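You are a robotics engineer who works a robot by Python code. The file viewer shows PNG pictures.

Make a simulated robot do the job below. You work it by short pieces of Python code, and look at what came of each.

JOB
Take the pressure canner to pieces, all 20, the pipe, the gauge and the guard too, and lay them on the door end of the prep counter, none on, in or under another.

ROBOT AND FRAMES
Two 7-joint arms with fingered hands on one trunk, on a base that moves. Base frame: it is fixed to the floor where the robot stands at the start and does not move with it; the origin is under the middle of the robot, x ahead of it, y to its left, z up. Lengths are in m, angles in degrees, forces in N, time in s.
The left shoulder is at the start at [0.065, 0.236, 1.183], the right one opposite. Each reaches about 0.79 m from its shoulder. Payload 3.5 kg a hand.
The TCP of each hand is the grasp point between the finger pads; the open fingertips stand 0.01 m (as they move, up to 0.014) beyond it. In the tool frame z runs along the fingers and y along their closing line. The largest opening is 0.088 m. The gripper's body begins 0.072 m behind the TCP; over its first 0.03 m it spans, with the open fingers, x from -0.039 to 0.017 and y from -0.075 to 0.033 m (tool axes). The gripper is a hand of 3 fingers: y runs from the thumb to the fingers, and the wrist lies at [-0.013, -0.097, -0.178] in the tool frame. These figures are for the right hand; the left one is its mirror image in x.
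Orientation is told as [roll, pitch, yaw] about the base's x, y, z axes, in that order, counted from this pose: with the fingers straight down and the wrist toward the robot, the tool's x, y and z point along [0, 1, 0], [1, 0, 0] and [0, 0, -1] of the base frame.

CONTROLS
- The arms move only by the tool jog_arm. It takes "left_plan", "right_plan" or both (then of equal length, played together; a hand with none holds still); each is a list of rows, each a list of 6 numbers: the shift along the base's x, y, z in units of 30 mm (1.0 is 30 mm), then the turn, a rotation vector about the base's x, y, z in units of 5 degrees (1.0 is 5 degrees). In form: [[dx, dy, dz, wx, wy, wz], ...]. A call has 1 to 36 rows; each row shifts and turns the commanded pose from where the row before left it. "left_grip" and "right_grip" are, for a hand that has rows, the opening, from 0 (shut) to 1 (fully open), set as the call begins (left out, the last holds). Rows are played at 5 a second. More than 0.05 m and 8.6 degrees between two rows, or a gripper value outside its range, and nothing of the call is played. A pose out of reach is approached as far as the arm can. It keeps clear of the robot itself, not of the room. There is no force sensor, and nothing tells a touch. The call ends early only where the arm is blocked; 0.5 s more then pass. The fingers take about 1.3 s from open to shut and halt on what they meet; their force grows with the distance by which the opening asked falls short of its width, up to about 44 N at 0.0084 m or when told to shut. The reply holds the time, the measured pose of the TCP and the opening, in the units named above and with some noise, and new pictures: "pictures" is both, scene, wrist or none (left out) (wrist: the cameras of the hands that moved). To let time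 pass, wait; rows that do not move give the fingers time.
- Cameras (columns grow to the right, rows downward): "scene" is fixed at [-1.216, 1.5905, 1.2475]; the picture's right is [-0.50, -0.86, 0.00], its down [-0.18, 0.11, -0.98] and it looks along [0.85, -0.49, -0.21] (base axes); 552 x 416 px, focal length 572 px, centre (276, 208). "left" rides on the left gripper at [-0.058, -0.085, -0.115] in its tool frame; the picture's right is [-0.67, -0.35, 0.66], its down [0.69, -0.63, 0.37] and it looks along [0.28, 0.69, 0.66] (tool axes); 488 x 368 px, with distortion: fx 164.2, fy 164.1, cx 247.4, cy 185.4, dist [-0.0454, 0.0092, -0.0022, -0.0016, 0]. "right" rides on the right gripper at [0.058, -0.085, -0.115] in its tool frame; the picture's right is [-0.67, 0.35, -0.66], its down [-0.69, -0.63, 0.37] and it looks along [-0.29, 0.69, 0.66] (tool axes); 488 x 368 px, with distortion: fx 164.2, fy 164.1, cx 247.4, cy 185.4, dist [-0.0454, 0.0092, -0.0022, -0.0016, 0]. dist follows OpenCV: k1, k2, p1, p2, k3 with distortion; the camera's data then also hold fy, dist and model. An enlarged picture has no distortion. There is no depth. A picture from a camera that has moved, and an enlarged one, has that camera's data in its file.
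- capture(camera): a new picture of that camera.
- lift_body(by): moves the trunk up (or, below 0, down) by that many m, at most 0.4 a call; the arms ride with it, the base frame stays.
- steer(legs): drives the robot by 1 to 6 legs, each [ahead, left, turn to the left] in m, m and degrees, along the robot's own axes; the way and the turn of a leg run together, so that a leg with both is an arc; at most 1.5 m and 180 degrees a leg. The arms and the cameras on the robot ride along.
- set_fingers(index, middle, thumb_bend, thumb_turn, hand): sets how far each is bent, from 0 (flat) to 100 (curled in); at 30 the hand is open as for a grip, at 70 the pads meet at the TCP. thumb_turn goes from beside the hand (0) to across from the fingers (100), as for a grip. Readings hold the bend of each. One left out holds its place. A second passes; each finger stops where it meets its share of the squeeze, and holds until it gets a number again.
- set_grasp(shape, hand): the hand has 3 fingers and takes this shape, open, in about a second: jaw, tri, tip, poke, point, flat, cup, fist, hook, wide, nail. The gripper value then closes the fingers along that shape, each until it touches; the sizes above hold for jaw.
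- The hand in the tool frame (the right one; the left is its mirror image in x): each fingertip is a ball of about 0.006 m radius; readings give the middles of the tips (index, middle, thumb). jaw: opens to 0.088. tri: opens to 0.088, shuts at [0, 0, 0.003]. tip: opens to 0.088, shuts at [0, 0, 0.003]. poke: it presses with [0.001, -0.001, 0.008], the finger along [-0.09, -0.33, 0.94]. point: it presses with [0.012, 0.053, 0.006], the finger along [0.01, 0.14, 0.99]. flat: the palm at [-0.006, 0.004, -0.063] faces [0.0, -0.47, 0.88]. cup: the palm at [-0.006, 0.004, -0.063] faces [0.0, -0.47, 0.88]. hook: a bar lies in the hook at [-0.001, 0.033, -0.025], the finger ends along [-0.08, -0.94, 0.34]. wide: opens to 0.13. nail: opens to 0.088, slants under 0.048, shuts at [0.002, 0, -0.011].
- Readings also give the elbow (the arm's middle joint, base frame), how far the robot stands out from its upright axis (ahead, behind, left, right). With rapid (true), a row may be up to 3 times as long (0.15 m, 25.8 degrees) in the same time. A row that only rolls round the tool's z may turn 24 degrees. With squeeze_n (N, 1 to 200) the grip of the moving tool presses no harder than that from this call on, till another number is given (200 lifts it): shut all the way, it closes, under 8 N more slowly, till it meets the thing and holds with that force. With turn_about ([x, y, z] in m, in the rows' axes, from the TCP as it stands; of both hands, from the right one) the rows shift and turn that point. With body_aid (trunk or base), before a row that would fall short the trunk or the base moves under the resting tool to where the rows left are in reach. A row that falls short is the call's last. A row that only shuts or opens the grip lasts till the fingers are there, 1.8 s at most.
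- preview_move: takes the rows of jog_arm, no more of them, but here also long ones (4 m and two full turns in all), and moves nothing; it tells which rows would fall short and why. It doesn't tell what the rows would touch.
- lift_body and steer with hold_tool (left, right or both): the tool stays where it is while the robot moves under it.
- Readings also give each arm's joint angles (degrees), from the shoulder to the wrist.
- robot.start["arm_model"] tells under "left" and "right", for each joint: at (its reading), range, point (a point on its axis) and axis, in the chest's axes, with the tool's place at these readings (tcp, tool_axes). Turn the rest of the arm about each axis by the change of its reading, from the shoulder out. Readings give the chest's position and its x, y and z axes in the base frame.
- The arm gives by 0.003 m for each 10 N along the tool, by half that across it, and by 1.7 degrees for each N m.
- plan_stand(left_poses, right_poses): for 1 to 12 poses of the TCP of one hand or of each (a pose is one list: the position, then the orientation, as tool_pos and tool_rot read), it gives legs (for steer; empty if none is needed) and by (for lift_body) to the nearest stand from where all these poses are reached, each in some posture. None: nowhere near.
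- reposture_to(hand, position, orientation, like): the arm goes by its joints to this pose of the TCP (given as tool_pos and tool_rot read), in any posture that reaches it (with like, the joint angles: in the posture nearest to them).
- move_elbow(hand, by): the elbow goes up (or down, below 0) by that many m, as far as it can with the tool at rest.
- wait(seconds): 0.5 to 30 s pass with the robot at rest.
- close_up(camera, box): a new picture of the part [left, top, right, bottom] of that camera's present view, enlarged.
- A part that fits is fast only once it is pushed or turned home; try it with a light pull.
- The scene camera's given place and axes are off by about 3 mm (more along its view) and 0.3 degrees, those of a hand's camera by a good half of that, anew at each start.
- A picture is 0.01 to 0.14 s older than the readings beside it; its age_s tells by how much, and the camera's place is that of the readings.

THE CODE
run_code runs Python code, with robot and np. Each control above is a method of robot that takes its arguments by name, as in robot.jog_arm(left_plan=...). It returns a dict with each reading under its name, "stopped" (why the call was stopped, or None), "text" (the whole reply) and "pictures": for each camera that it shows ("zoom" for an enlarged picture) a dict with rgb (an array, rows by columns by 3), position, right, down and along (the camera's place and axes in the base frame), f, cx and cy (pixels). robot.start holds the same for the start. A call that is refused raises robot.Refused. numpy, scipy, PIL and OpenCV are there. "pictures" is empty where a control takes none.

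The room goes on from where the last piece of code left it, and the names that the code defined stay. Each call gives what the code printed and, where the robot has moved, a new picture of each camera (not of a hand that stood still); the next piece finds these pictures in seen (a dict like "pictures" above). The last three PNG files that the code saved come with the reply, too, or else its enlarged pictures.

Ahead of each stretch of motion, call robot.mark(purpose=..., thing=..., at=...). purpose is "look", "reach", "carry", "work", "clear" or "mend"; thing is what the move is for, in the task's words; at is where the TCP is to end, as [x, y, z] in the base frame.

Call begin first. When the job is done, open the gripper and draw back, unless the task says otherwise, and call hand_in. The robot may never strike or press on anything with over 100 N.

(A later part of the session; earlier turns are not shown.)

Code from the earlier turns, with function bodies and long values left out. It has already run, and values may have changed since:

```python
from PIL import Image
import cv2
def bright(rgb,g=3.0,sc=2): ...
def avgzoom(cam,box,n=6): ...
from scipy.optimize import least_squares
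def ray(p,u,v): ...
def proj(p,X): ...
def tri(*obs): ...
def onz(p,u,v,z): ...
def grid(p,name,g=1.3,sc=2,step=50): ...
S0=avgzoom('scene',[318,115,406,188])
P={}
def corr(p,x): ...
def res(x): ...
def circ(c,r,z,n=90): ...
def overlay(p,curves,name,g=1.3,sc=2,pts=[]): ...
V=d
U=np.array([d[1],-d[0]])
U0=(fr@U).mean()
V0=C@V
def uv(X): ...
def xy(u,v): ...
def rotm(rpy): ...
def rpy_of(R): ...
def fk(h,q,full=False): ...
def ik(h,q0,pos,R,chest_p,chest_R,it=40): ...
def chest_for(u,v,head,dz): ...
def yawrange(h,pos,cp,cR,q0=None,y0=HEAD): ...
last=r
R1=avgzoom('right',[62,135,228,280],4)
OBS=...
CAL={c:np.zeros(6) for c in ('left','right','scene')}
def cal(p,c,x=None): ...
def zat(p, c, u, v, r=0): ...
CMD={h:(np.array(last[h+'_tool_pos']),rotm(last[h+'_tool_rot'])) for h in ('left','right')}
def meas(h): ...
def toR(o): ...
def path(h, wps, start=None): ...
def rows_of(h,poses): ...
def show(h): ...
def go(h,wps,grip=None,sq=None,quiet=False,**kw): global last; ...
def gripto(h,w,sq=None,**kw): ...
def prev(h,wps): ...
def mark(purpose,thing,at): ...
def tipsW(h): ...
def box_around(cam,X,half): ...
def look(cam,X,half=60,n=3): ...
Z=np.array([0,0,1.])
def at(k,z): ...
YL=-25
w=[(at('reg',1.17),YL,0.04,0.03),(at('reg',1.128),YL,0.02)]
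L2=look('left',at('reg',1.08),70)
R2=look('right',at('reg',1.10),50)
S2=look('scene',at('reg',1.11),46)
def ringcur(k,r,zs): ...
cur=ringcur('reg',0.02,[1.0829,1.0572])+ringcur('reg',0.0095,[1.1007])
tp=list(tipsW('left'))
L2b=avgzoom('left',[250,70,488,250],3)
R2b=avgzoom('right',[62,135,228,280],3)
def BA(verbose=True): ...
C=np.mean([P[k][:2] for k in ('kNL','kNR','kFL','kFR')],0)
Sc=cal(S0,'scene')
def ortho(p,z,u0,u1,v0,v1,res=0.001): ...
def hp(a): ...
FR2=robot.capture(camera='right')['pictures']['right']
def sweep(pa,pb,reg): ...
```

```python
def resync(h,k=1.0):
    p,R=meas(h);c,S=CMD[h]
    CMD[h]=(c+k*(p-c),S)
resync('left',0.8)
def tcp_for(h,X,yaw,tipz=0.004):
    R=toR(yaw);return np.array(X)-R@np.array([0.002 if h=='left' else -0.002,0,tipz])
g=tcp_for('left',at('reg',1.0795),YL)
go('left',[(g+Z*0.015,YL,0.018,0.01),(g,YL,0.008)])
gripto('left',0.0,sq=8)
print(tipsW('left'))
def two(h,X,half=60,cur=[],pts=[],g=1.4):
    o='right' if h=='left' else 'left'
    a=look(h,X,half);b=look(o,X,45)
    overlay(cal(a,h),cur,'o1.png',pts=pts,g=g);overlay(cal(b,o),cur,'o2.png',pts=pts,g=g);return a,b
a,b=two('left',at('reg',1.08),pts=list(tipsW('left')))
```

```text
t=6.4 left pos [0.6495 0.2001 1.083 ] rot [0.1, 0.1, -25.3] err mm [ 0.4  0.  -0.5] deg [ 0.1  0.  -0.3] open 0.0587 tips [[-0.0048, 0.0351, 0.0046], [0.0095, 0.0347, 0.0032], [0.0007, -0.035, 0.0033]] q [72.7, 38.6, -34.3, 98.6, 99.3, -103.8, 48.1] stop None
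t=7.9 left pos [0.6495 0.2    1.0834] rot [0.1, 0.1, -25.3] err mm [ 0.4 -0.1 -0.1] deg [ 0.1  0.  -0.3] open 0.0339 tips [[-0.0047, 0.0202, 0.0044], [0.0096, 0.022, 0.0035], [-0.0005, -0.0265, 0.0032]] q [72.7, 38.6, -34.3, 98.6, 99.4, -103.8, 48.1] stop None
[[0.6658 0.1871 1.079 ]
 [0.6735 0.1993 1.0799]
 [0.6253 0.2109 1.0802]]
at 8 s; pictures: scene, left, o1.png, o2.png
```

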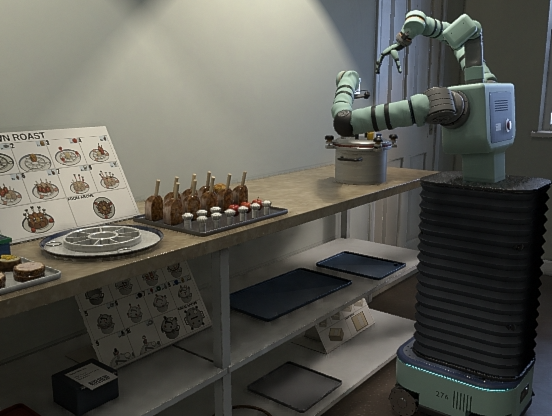

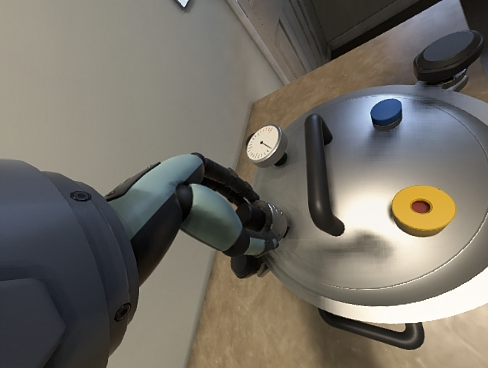

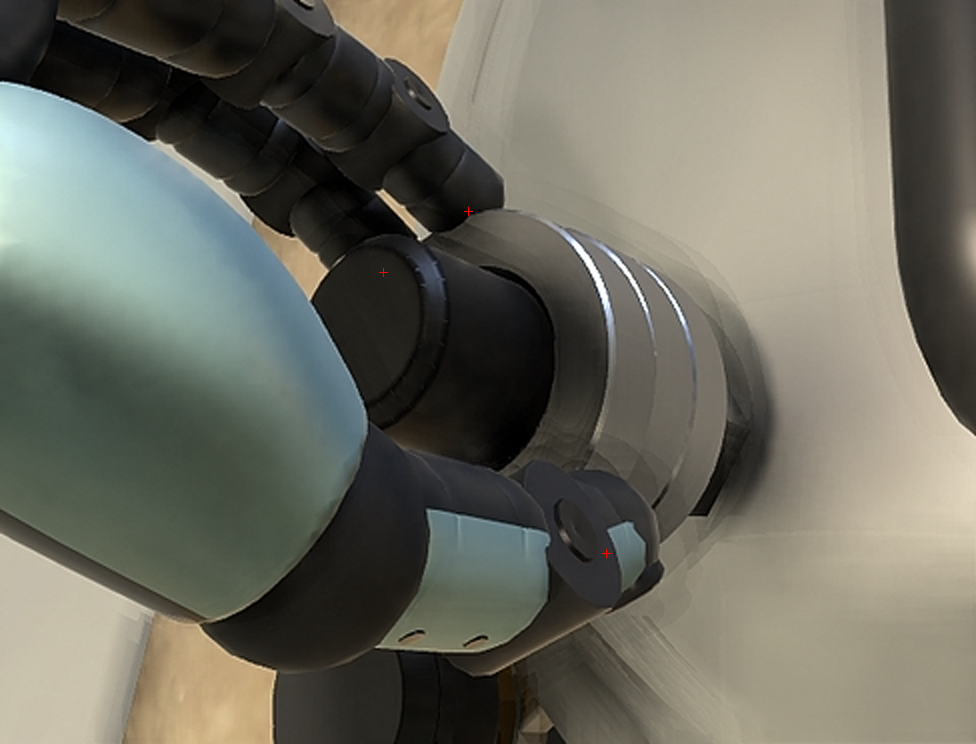

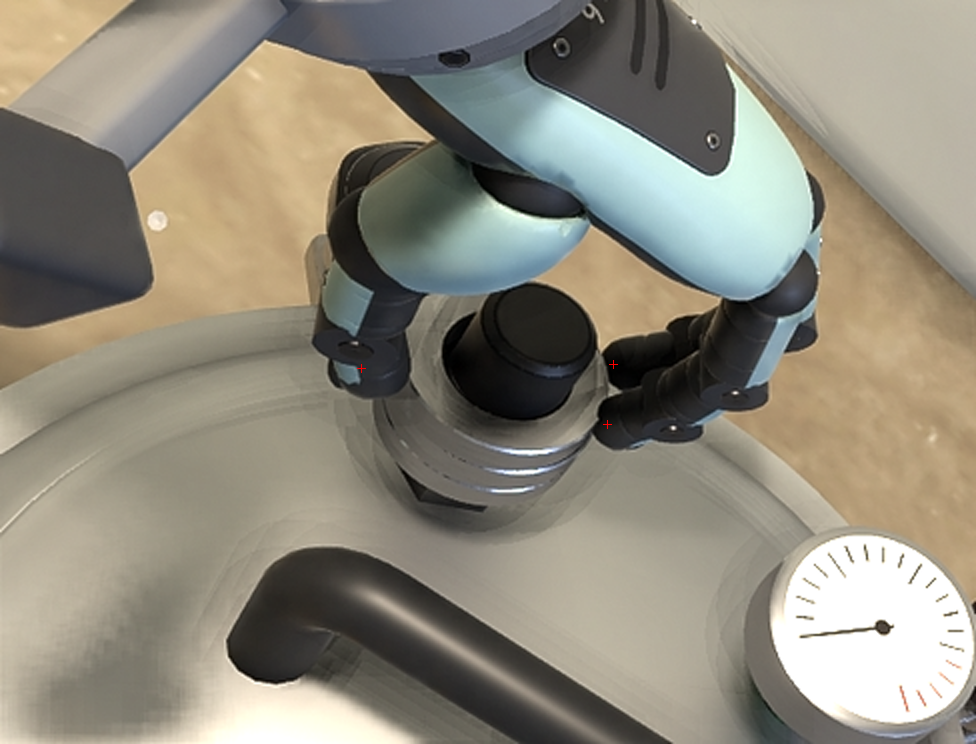

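```python
SL={'ring1':(0.215,0.365),'ring2':(0.145,0.365),'reg':(0.075,0.365),'guard':(0.215,0.235),'pin':(0.215,0.30),'pipe':(0.145,0.30),'kNL':(0.075,0.30),'kFL':(0.075,0.235)}
ZT=0.864
def slot(k,z): return np.r_[xy(*SL[k]),z]
mark('carry','top weight ring',slot('ring1',ZT+0.01))
g=CMD['left'][0].copy()
go('left',[(g+Z*0.01,None,0.005,0.002),(g+Z*0.04,None,0.012)])
a,b=two('left',at('reg',1.10))
```

```text
t=9.3 left pos [0.6487 0.1989 1.1241] rot [0.1, 0.1, -25.3] err mm [-0.4 -1.2  0.6] deg [ 0.1  0.  -0.3] open 0.0321 tips [[-0.0068, 0.0201, 0.0026], [0.01, 0.0225, 0.0036], [-0.0011, -0.0249, 0.0031]] q [78.4, 40.0, -34.5, 96.6, 104.9, -106.4, 50.3] stop None
at 9 s; pictures: scene, left, o1.png, o2.png
```

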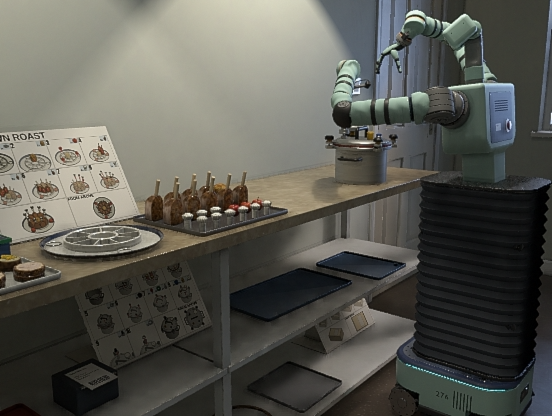

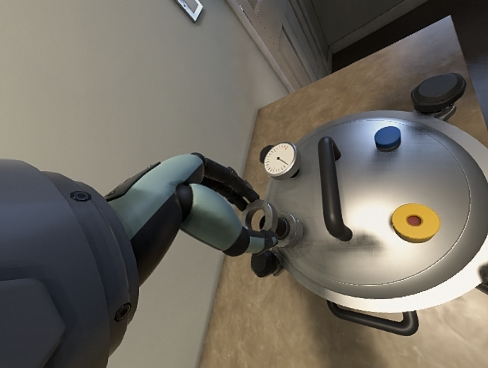

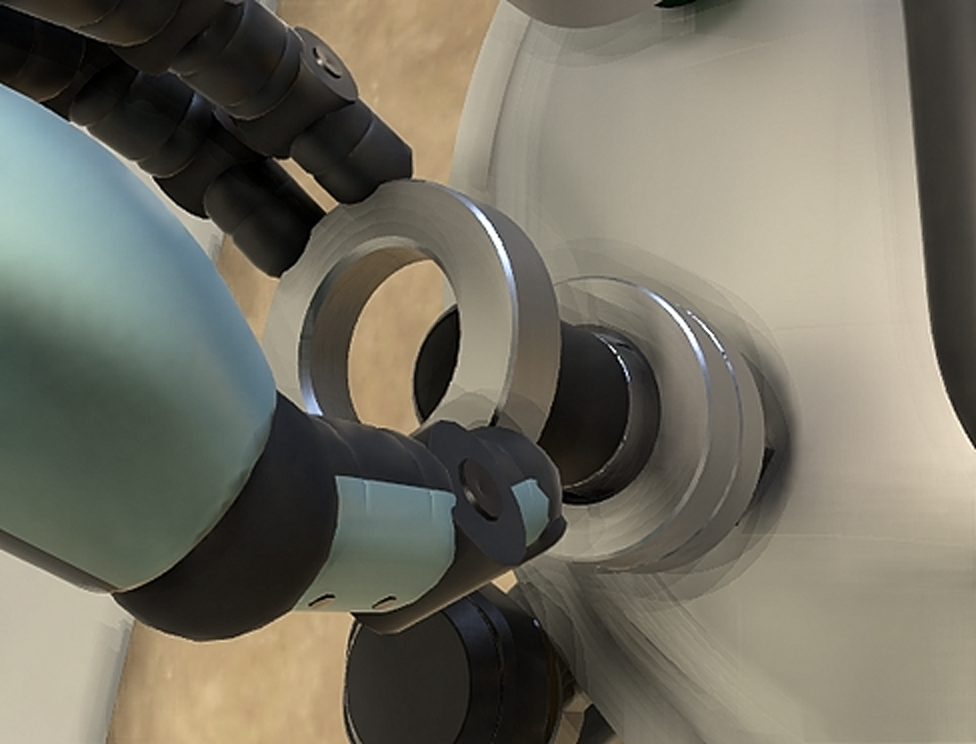

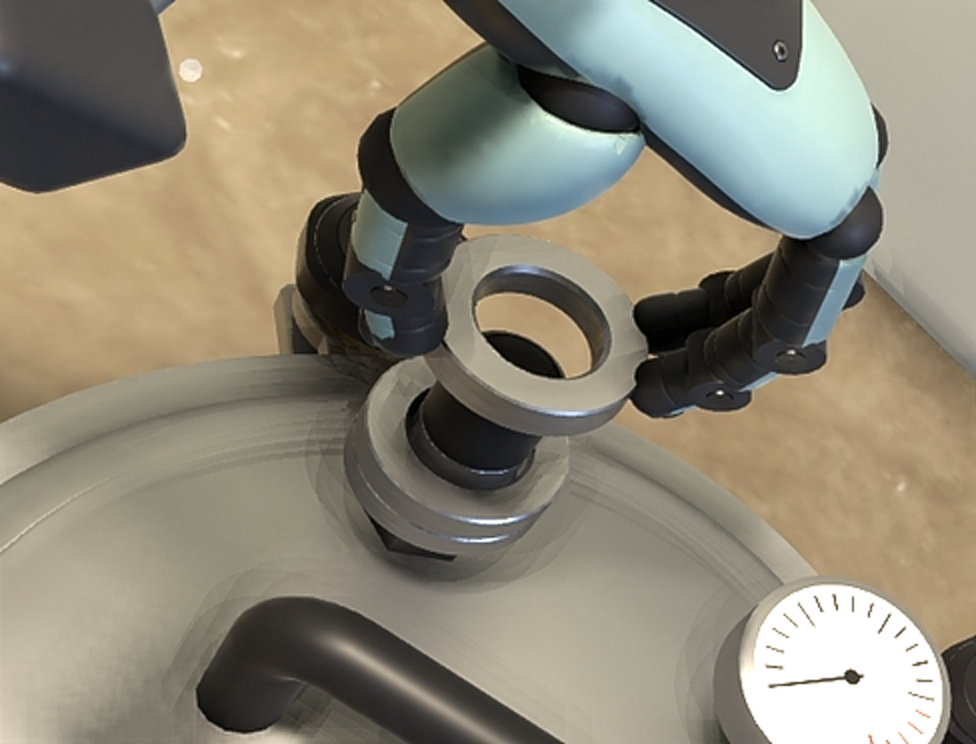

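```python
def inhand(h,off,r,zs):
    p,R=meas(h);c=p+R@np.array([off[0],off[1],0]);return [circ(c,r,p[2]-z) for z in zs]
overlay(cal(a,'left'),inhand('left',(0.002,-0.001),0.02,[0.0008,0.0098]),'o3.png')
YP=-10
def carry(h,tgt,yaw,zc,last_dz=0.04,v=0.04,vend=0.012,**kw):
    # up to zc, over, and down in one curve to tgt
    p=CMD[h][0];tgt=np.array(tgt);w=[]
    if zc>p[2]+0.002: w.append((np.r_[p[:2],zc],None,0.02,0.02))
    zc=max(zc,p[2])
    mid=np.r_[tgt[:2],zc]
    w+=[(mid,yaw,v,0.09),(tgt+Z*last_dz,yaw,v*0.9,0.02),(tgt,yaw,vend)]
    return go(h,w,**kw)
carry('left',slot('ring1',ZT+0.0098+0.012),YP,1.124)
X=slot('ring1',ZT+0.01)
a=look('left',X,70);s=look('scene',X,46);b=look('right',X,45)
cur=inhand('left',(0.002,-0.001),0.02,[0.0008,0.0098])+[circ(X,0.02,ZT)]
overlay(cal(a,'left'),cur,'o1.png');overlay(cal(s,'scene'),cur,'o2.png')
```

```text
t=13.7 left pos [0.5295 0.4874 0.8838] rot [0.2, 0.0, -10.0] err mm [-0.7 -3.1 -2. ] deg [ 0.2 -0.  -0. ] open 0.0309 tips [[-0.0045, 0.0203, 0.0042], [0.0089, 0.021, 0.0036], [0.0003, -0.0237, 0.0029]] q [25.1, 51.2, -3.4, 92.5, 89.6, -84.5, 4.8] stop None
at 14 s; pictures: scene, left, o3.png, o1.png, o2.png
```

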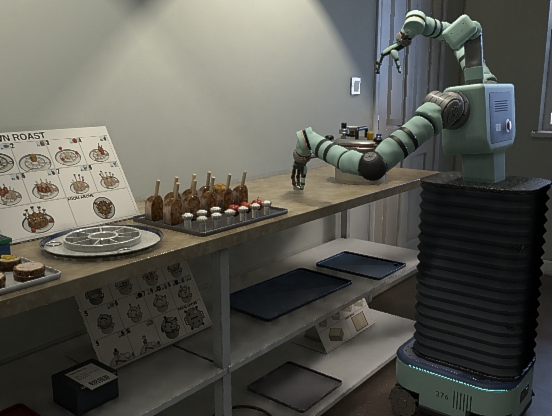

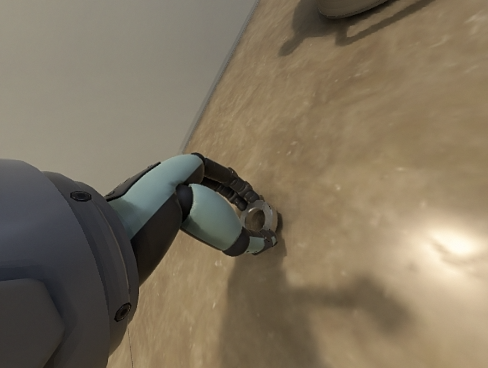

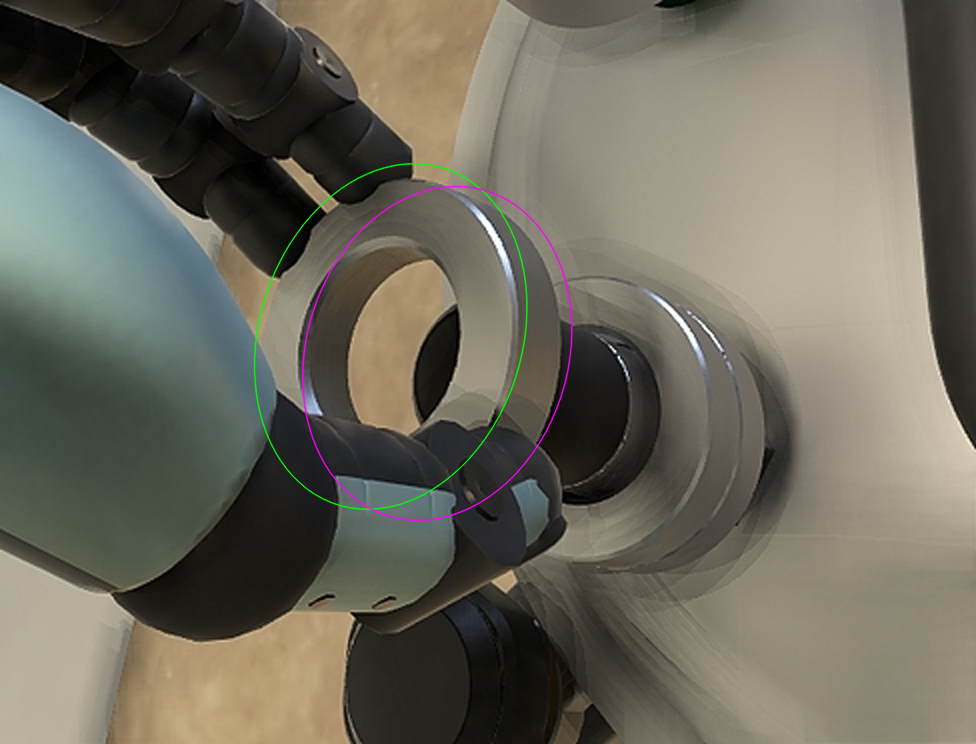

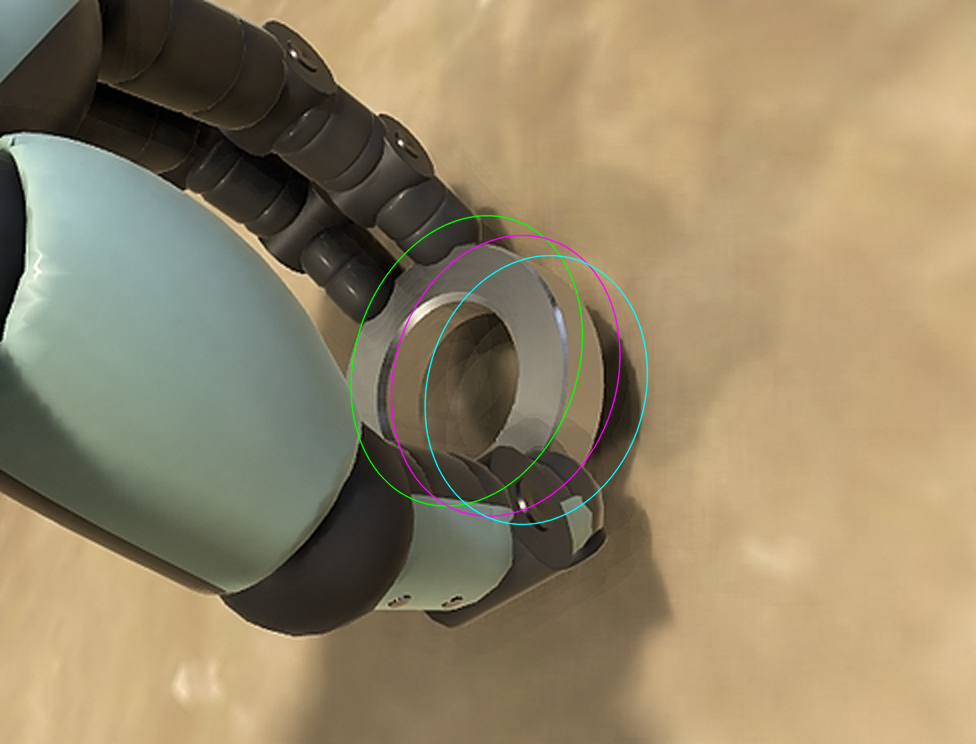

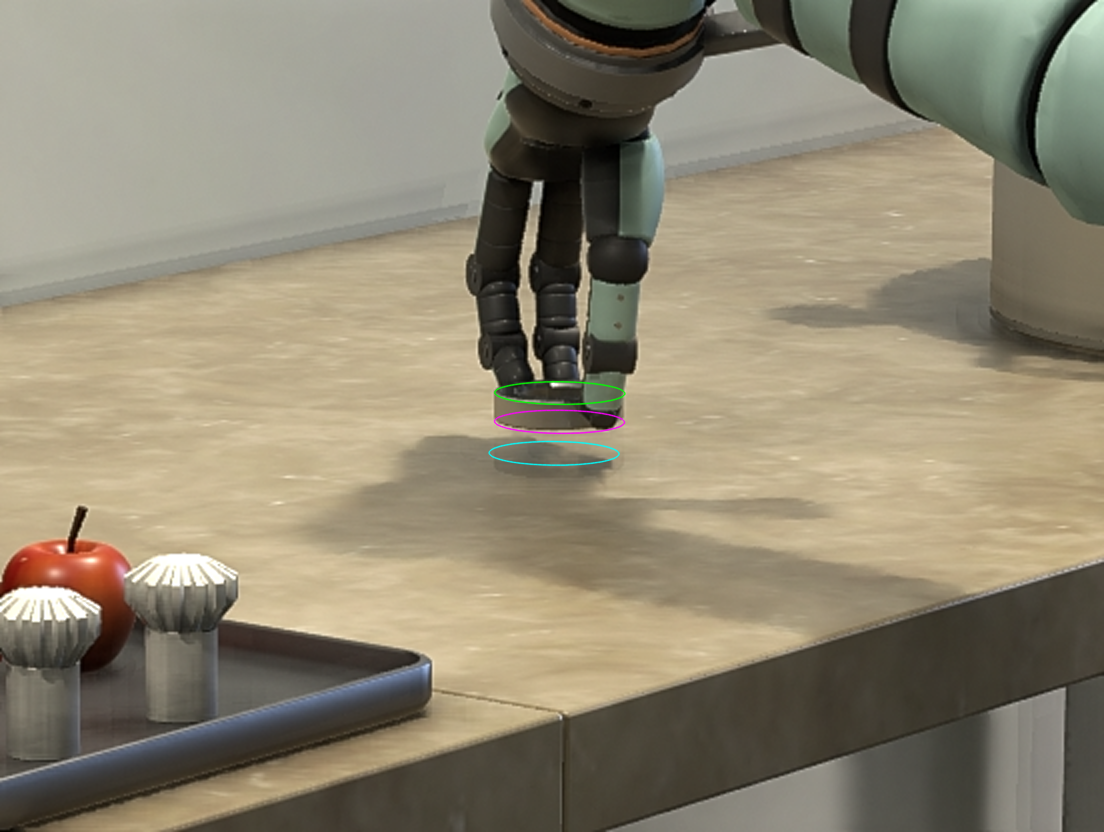

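```python
print(last['left_elbow'],uv(last['left_elbow']))
La=avgzoom('left',[230,60,488,330],4);Sa=avgzoom('scene',[255,175,347,225],6)
reg=(0.06,0.25,0.2,0.47)
def hp2(a): g=np.log(a.mean(2)+5);return cv2.GaussianBlur(g,(0,0),(2))-cv2.GaussianBlur(g,(0,0),8)
res_=[]
for z in np.arange(0.855,0.876,0.001):
    A=ortho(cal(La,'left'),z,*reg);B=ortho(cal(Sa,'scene'),z,*reg)
    m=cv2.erode(((A.min(2)>40)&(B.min(2)>60)).astype(np.uint8),np.ones((21,21)))>0
    res_.append((round(z,3),round(np.corrcoef(hp2(A)[m],hp2(B)[m])[0,1],2)))
print([(float(a),float(b)) for a,b in res_])
A=ortho(cal(La,'left'),0.864,*reg);B=ortho(cal(Sa,'scene'),0.864,*reg)
Image.fromarray(bright(np.vstack([A,B]),1.4,3)).save('o1.png')
```

```text
[0.1586, 0.4472, 1.0021] [-0.1465  0.4616]
[(0.855, 0.05), (0.856, 0.09), (0.857, 0.13), (0.858, 0.13), (0.859, 0.11), (0.86, 0.22), (0.861, 0.46), (0.862, 0.54), (0.863, 0.28), (0.864, 0.08), (0.865, 0.08), (0.866, 0.09), (0.867, 0.07), (0.868, 0.05), (0.869, 0.04), (0.87, 0.06), (0.871, 0.11), (0.872, 0.15), (0.873, 0.13), (0.874, 0.08), (0.875, 0.04), (0.876, 0.05)]
at 14 s; pictures: o1.png
```

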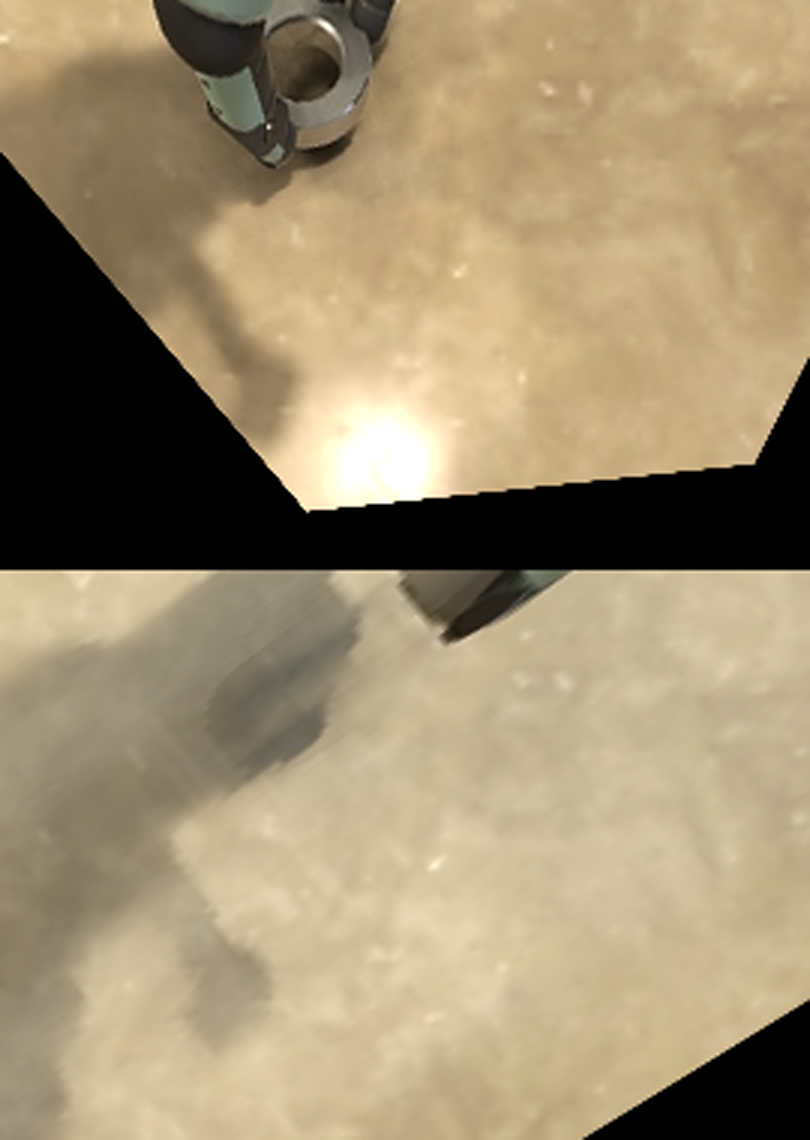

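```python
ZT=0.862
g=CMD['left'][0]-Z*0.014
go('left',[(g+Z*0.003,None,0.006),(g,None,0.003)])
s=look('scene',slot('ring1',ZT+0.01),46)
overlay(cal(s,'scene'),[],'o2.png')
```

```text
t=14.6 left pos [0.5304 0.4893 0.8718] rot [0.2, 0.0, -10.0] err mm [ 0.2 -1.2  0. ] deg [ 0.2 -0.  -0. ] open 0.0309 tips [[-0.0045, 0.0203, 0.0042], [0.0089, 0.021, 0.0036], [0.0003, -0.0237, 0.0029]] q [24.6, 49.9, -3.8, 91.3, 88.1, -82.9, 2.9] stop None
at 15 s; pictures: scene, left, o2.png
```

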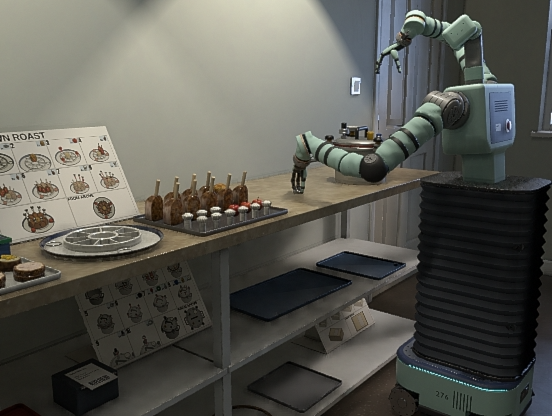

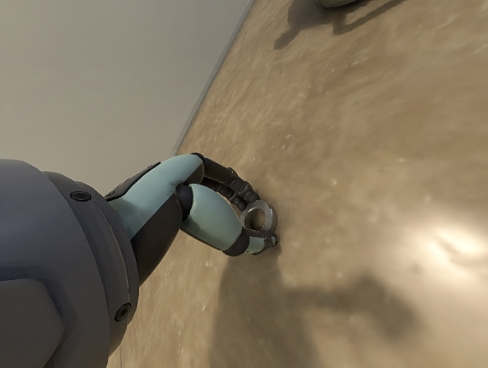

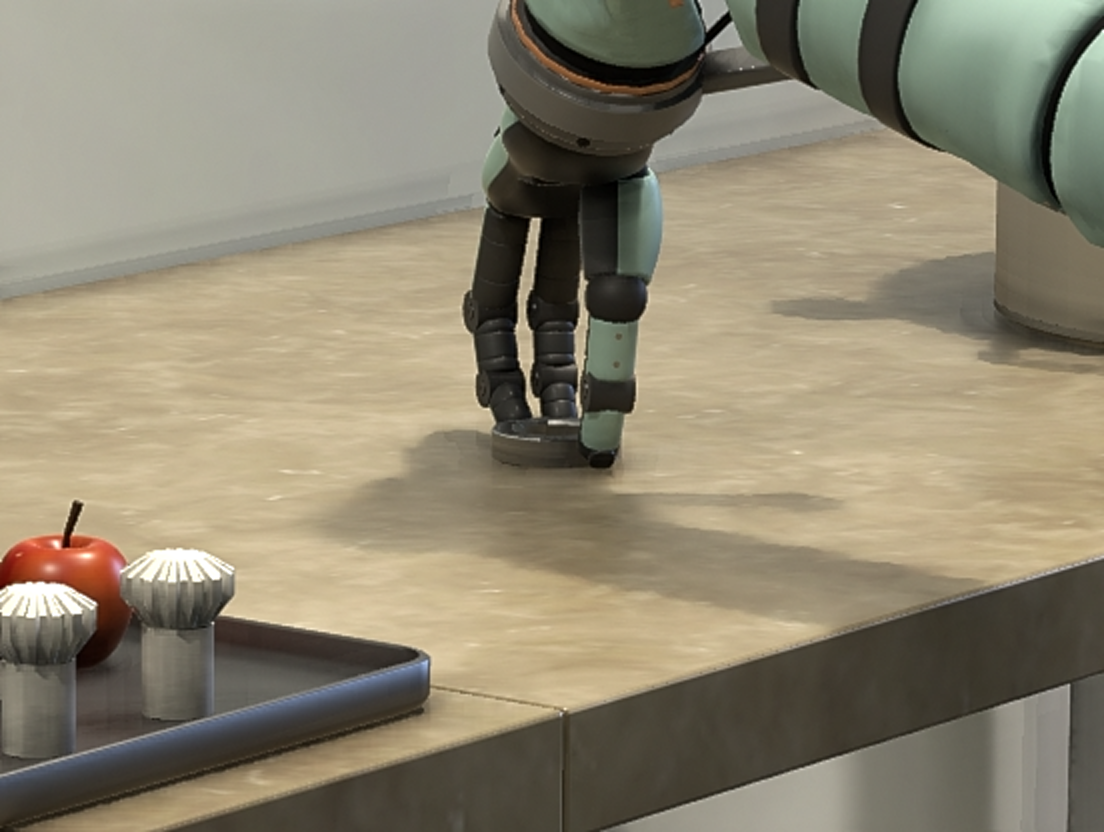

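```python
def release(h,thing,w,dz=0.0):
    mark('clear',thing,CMD[h][0]+Z*0.04)
    go(h,[(CMD[h][0]-Z*dz,None,0.01)],grip=w)
def fetch(h,tgt,yaw,zc,grip=None,last_dz=0.03,vend=0.01,v=0.045,**kw):
    p=CMD[h][0];tgt=np.array(tgt)
    w=[(p+Z*0.03,None,0.02,0.01),(np.r_[p[:2],zc],None,v,0.12),(np.r_[tgt[:2],zc],yaw,v,0.025),(tgt+Z*last_dz,yaw,0.025,0.01),(tgt,yaw,vend)]
    if zc<p[2]+0.035: w=w[1:]
    if zc<tgt[2]+last_dz+0.003: w.pop(-2)
    return go(h,w,grip=grip,**kw)
release('left','top weight ring',0.056,0.001)
P['reg'][:2]+=[0.0,0.0005]
g=tcp_for('left',at('reg',1.0706),YL)
mark('reach','second weight ring',g)
fetch('left',g,YL,1.145)
a,b=two('left',at('reg',1.07),pts=list(tipsW('left')),cur=ringcur('reg',0.019,[1.0736,1.065]))
```

```text
t=15.3 left pos [0.5304 0.4897 0.8719] rot [0.2, 0.0, -10.0] err mm [ 0.2 -0.8  1.1] deg [ 0.2 -0.  -0. ] open 0.0349 tips [[-0.0053, 0.0216, 0.0039], [0.0088, 0.0228, 0.0034], [-0.0002, -0.0267, 0.0034]] q [24.6, 50.0, -3.8, 91.1, 88.1, -82.9, 2.8] stop None
t=20.4 left pos [0.6498 0.1996 1.0751] rot [-0.1, 0.1, -25.2] err mm [ 0.7 -1.   0.5] deg [-0.   0.1 -0.2] open 0.0572 tips [[-0.0054, 0.0336, 0.0043], [0.0085, 0.0343, 0.0032], [-0.0016, -0.0351, 0.0031]] q [72.0, 39.0, -35.1, 99.2, 98.4, -102.4, 47.9] stop None
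at 20 s; pictures: scene, left, o1.png, o2.png
```

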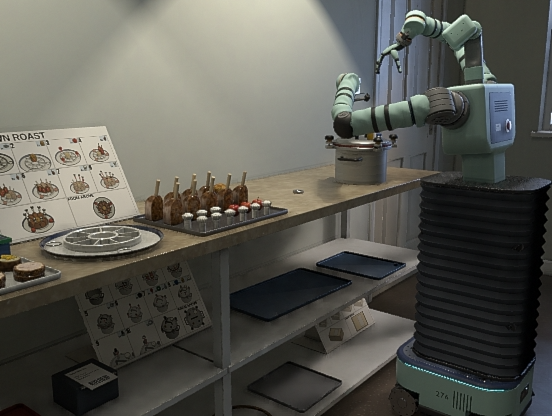

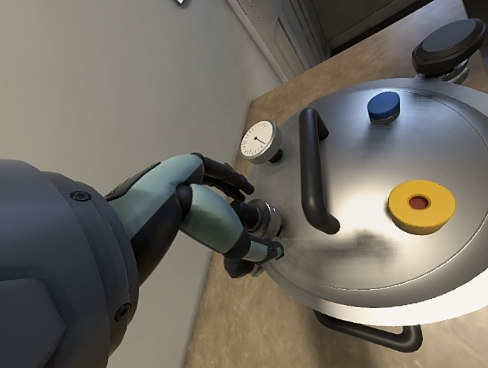

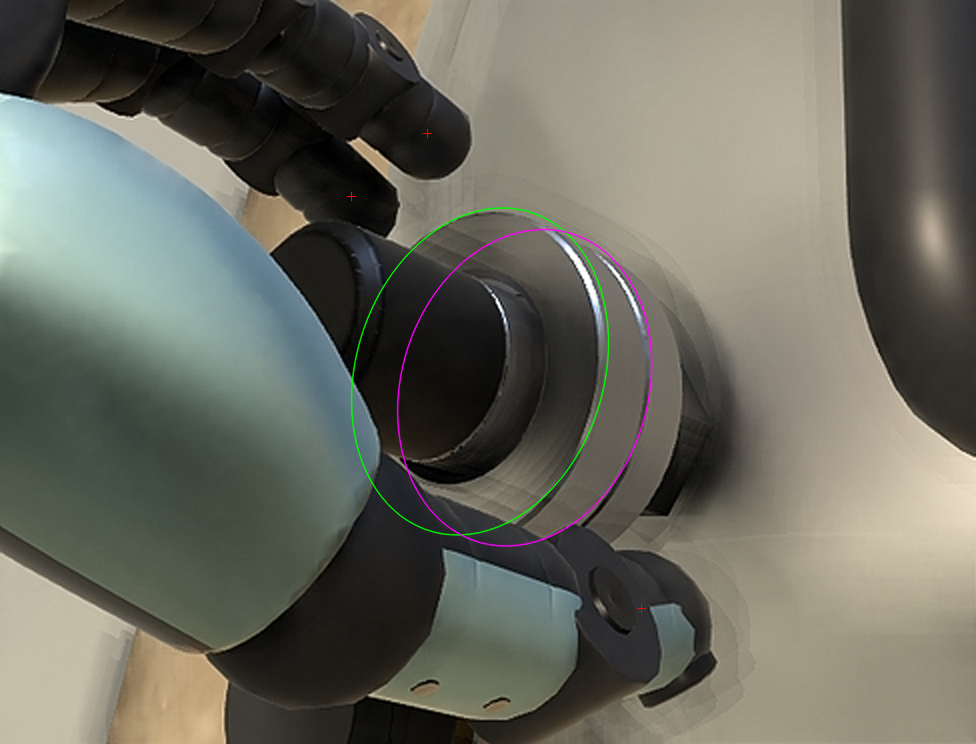

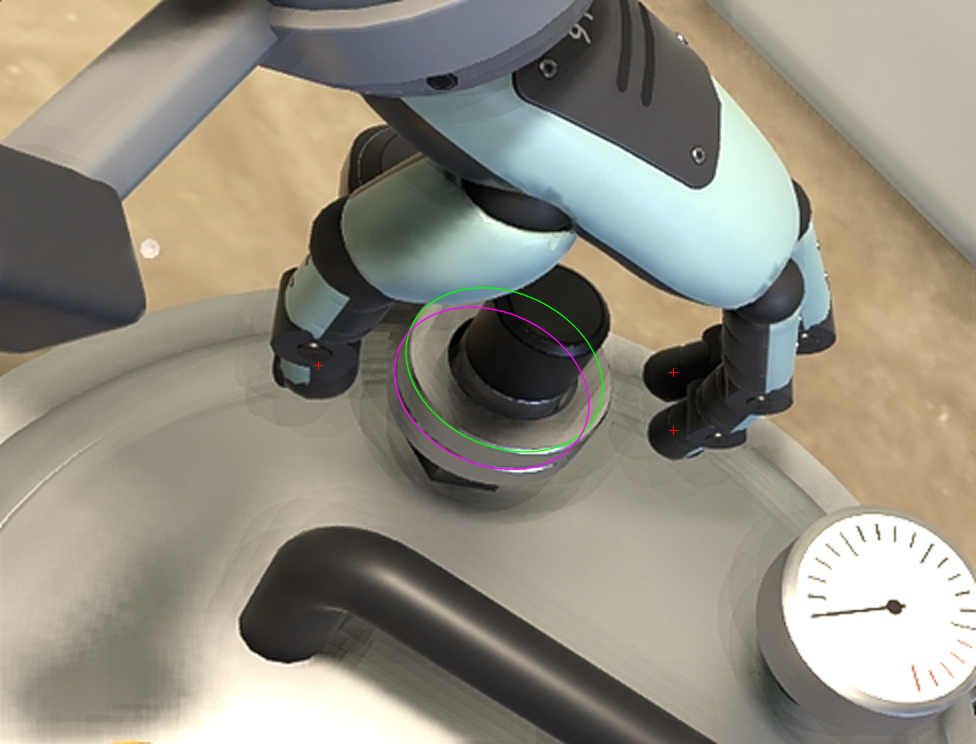

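```python
gripto('left',0.0,sq=8)
mark('carry','second weight ring',slot('ring2',ZT+0.01))
g=CMD['left'][0].copy()
go('left',[(g+Z*0.01,None,0.005,0.002),(g+Z*0.048,None,0.013)])
a,b=two('left',at('reg',1.10),cur=inhand('left',(0.002,-0.002),0.019,[0.0003,0.009]))
```

```text
t=21.9 left pos [0.6502 0.1993 1.0751] rot [-0.1, 0.1, -25.2] err mm [ 1.1 -1.3  0.5] deg [-0.   0.1 -0.2] open 0.0319 tips [[-0.004, 0.0194, 0.0042], [0.0093, 0.0223, 0.0027], [0.0003, -0.0246, 0.0031]] q [72.0, 39.0, -35.1, 99.2, 98.4, -102.4, 47.9] stop None
t=23.4 left pos [0.6497 0.1986 1.1211] rot [-0.1, 0.1, -25.2] err mm [ 0.6 -2.  -1.5] deg [-0.   0.1 -0.2] open 0.0324 tips [[-0.0052, 0.0199, 0.0024], [0.0093, 0.0223, 0.0027], [0.0002, -0.0242, 0.0025]] q [78.3, 39.8, -34.3, 96.6, 104.8, -106.7, 50.6] stop None
at 23 s; pictures: scene, left, o1.png, o2.png
```

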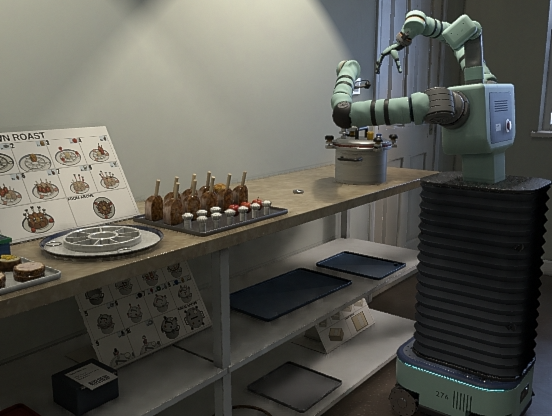

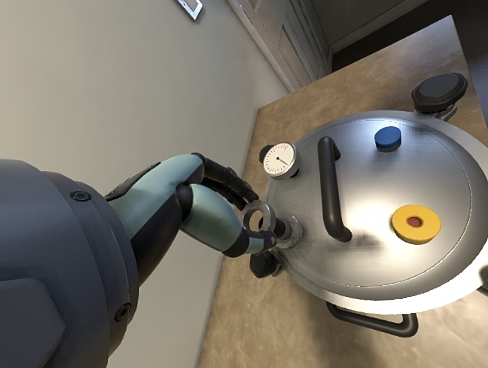

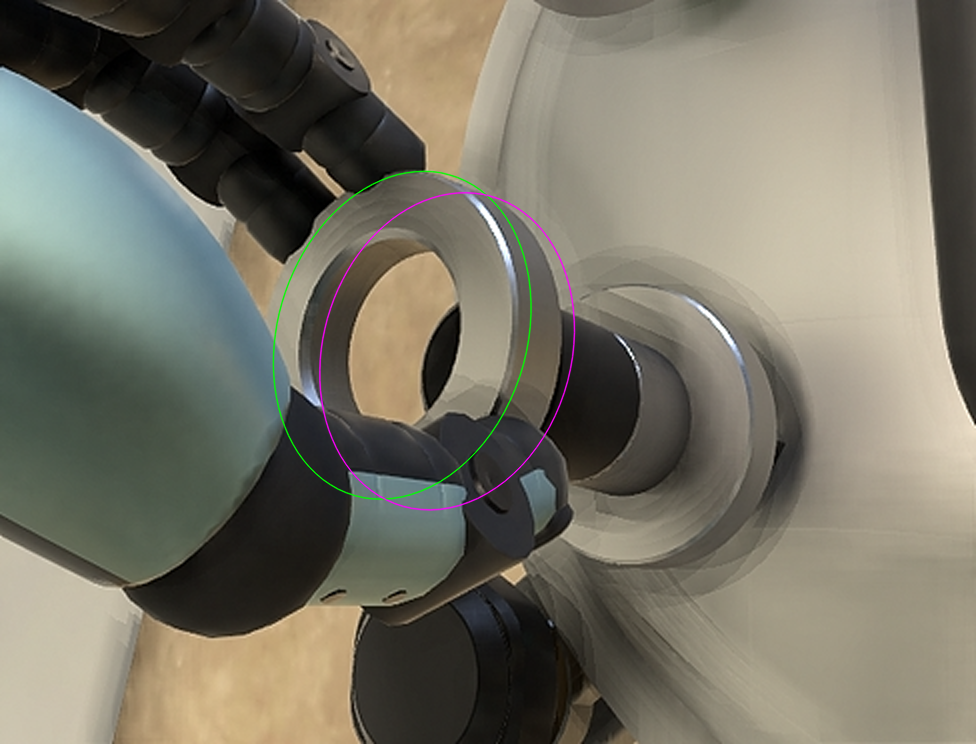

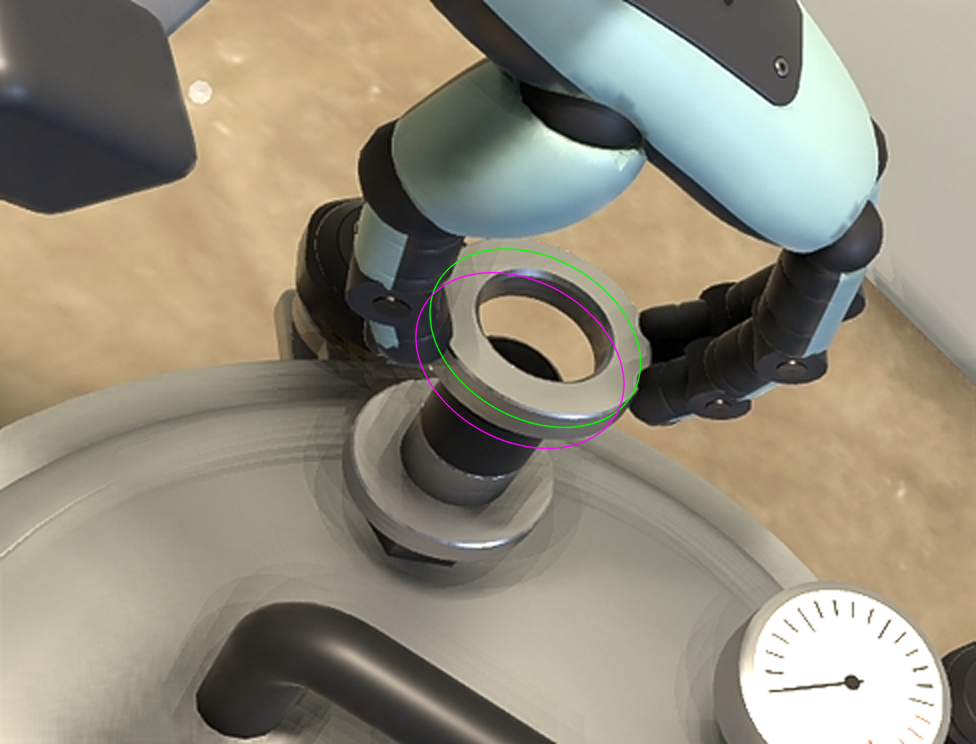

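```python
CMD['left']=(CMD['left'][0]+[0,-0.0012,-0.0003],CMD['left'][1])
def setdown(h,tgt,yaw,zc,v=0.042,**kw):
    p=CMD[h][0];tgt=np.array(tgt);w=[]
    if zc>p[2]+0.002: w.append((np.r_[p[:2],zc],None,0.02,0.02))
    zc=max(zc,p[2])
    w+=[(np.r_[tgt[:2],zc],yaw,v,0.09),(tgt+Z*0.04,yaw,v*0.9,0.015),(tgt+Z*0.008,yaw,0.016,0.002),(tgt,yaw,0.004)]
    return go(h,w,**kw)
setdown('left',slot('ring2',0.8705),YP,1.12)
release('left','second weight ring',0.052)
g=tcp_for('left',at('reg',1.089),YL)
mark('reach','regulator',g)
fetch('left',g,YL,1.145)
gripto('left',0.0,sq=8)
a,b=two('left',at('reg',1.08))
```

```text
t=27.4 left pos [0.4641 0.4649 0.8703] rot [-0.2, -0.2, -10.0] err mm [-1.1  0.1 -0.2] deg [-0.2 -0.2 -0. ] open 0.0311 tips [[-0.0052, 0.0199, 0.0024], [0.0093, 0.0223, 0.0027], [0.0014, -0.0239, 0.0026]] q [10.4, 49.0, 5.7, 106.5, 88.7, -86.8, 6.6] stop None
t=28.9 left pos [0.4643 0.4648 0.8701] rot [-0.3, -0.2, -10.0] err mm [-0.9  0.  -0.4] deg [-0.3 -0.1 -0. ] open 0.0534 tips [[-0.0054, 0.0303, 0.0028], [0.0094, 0.0344, 0.0031], [-0.0005, -0.0323, 0.0029]] q [10.4, 49.0, 5.7, 106.5, 88.7, -86.8, 6.6] stop None
t=32.9 left pos [0.6496 0.2002 1.0949] rot [-0.2, -0.1, -25.0] err mm [ 0.5 -0.4  1.9] deg [-0.2 -0.  -0. ] open 0.0525 tips [[-0.0054, 0.0303, 0.0028], [0.0084, 0.0322, 0.0031], [-0.0005, -0.0323, 0.0029]] q [74.8, 39.7, -34.8, 98.0, 101.2, -103.7, 48.8] stop None
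t=34.8 left pos [0.6496 0.2003 1.0949] rot [-0.2, -0.1, -25.0] err mm [ 0.5 -0.3  1.9] deg [-0.2 -0.  -0. ] open 0.0159 tips [[-0.0061, 0.0118, 0.0027], [0.0102, 0.0129, 0.0027], [0.0, -0.0166, 0.0023]] q [74.8, 39.7, -34.8, 98.1, 101.2, -103.7, 48.8] stop None
at 35 s; pictures: scene, left, o1.png, o2.png
```

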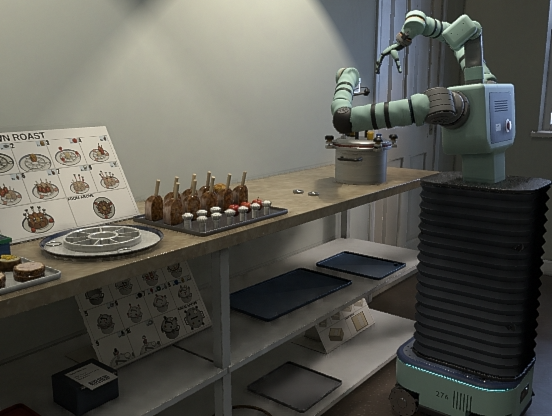

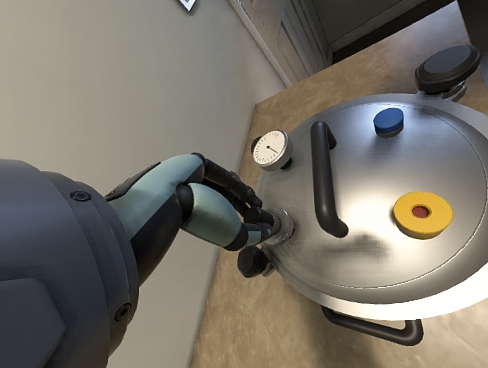

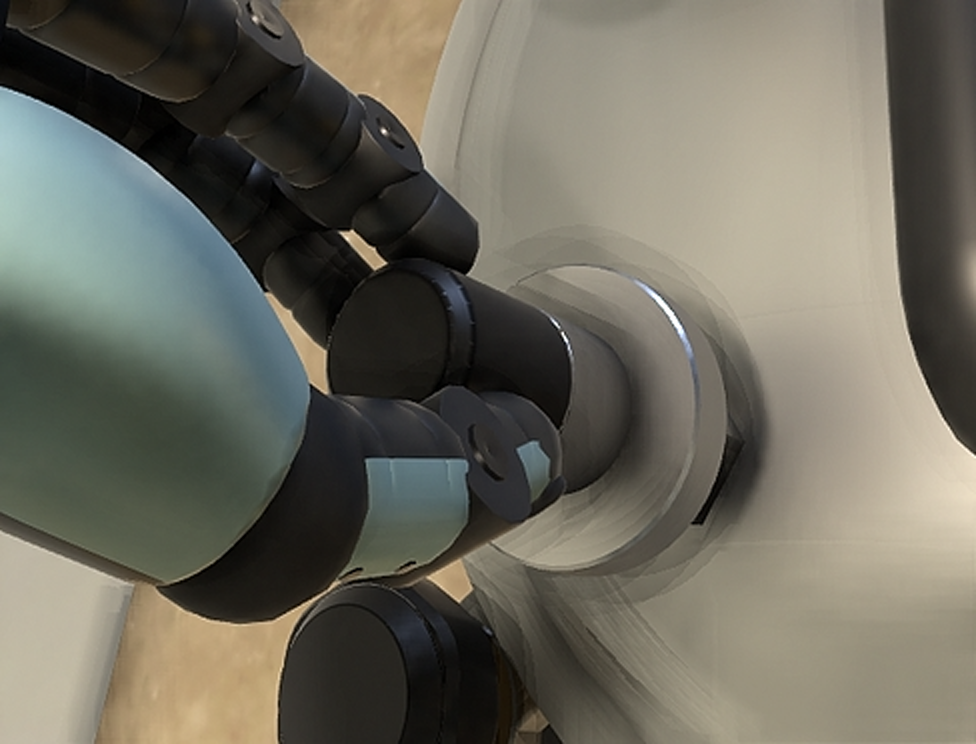

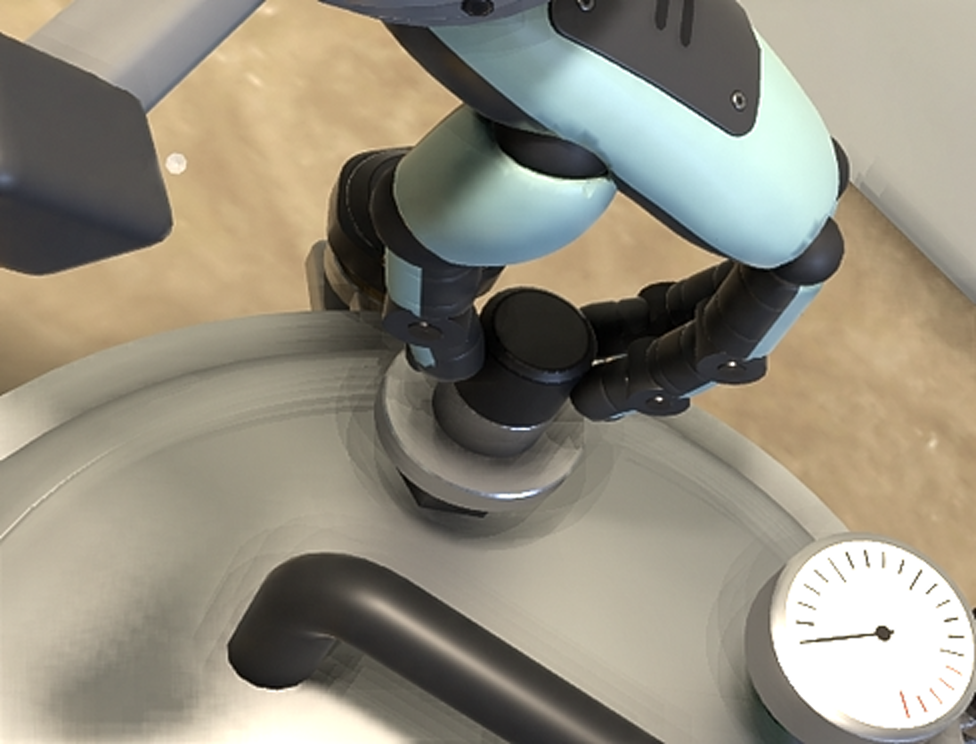

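```python
mark('carry','regulator',slot('reg',ZT+0.037))
g=CMD['left'][0].copy();gz=meas('left')[0][2]
go('left',[(g+Z*0.012,None,0.005,0.002),(g+Z*0.045,None,0.012)])
a,b=two('left',at('reg',1.085),cur=inhand('left',(0.002,-0.002),0.019,[gz-1.065,gz-1.057]))
```

```text
t=36.5 left pos [0.6498 0.1993 1.1387] rot [-0.2, 0.0, -25.0] err mm [ 0.7 -1.3  0.7] deg [-0.2  0.1 -0. ] open 0.0146 tips [[-0.0061, 0.0118, 0.0027], [0.0093, 0.0126, 0.0027], [0.0008, -0.0145, 0.0032]] q [81.1, 41.1, -35.1, 95.4, 107.2, -106.5, 50.9] stop None
at 36 s; pictures: scene, left, o1.png, o2.png
```

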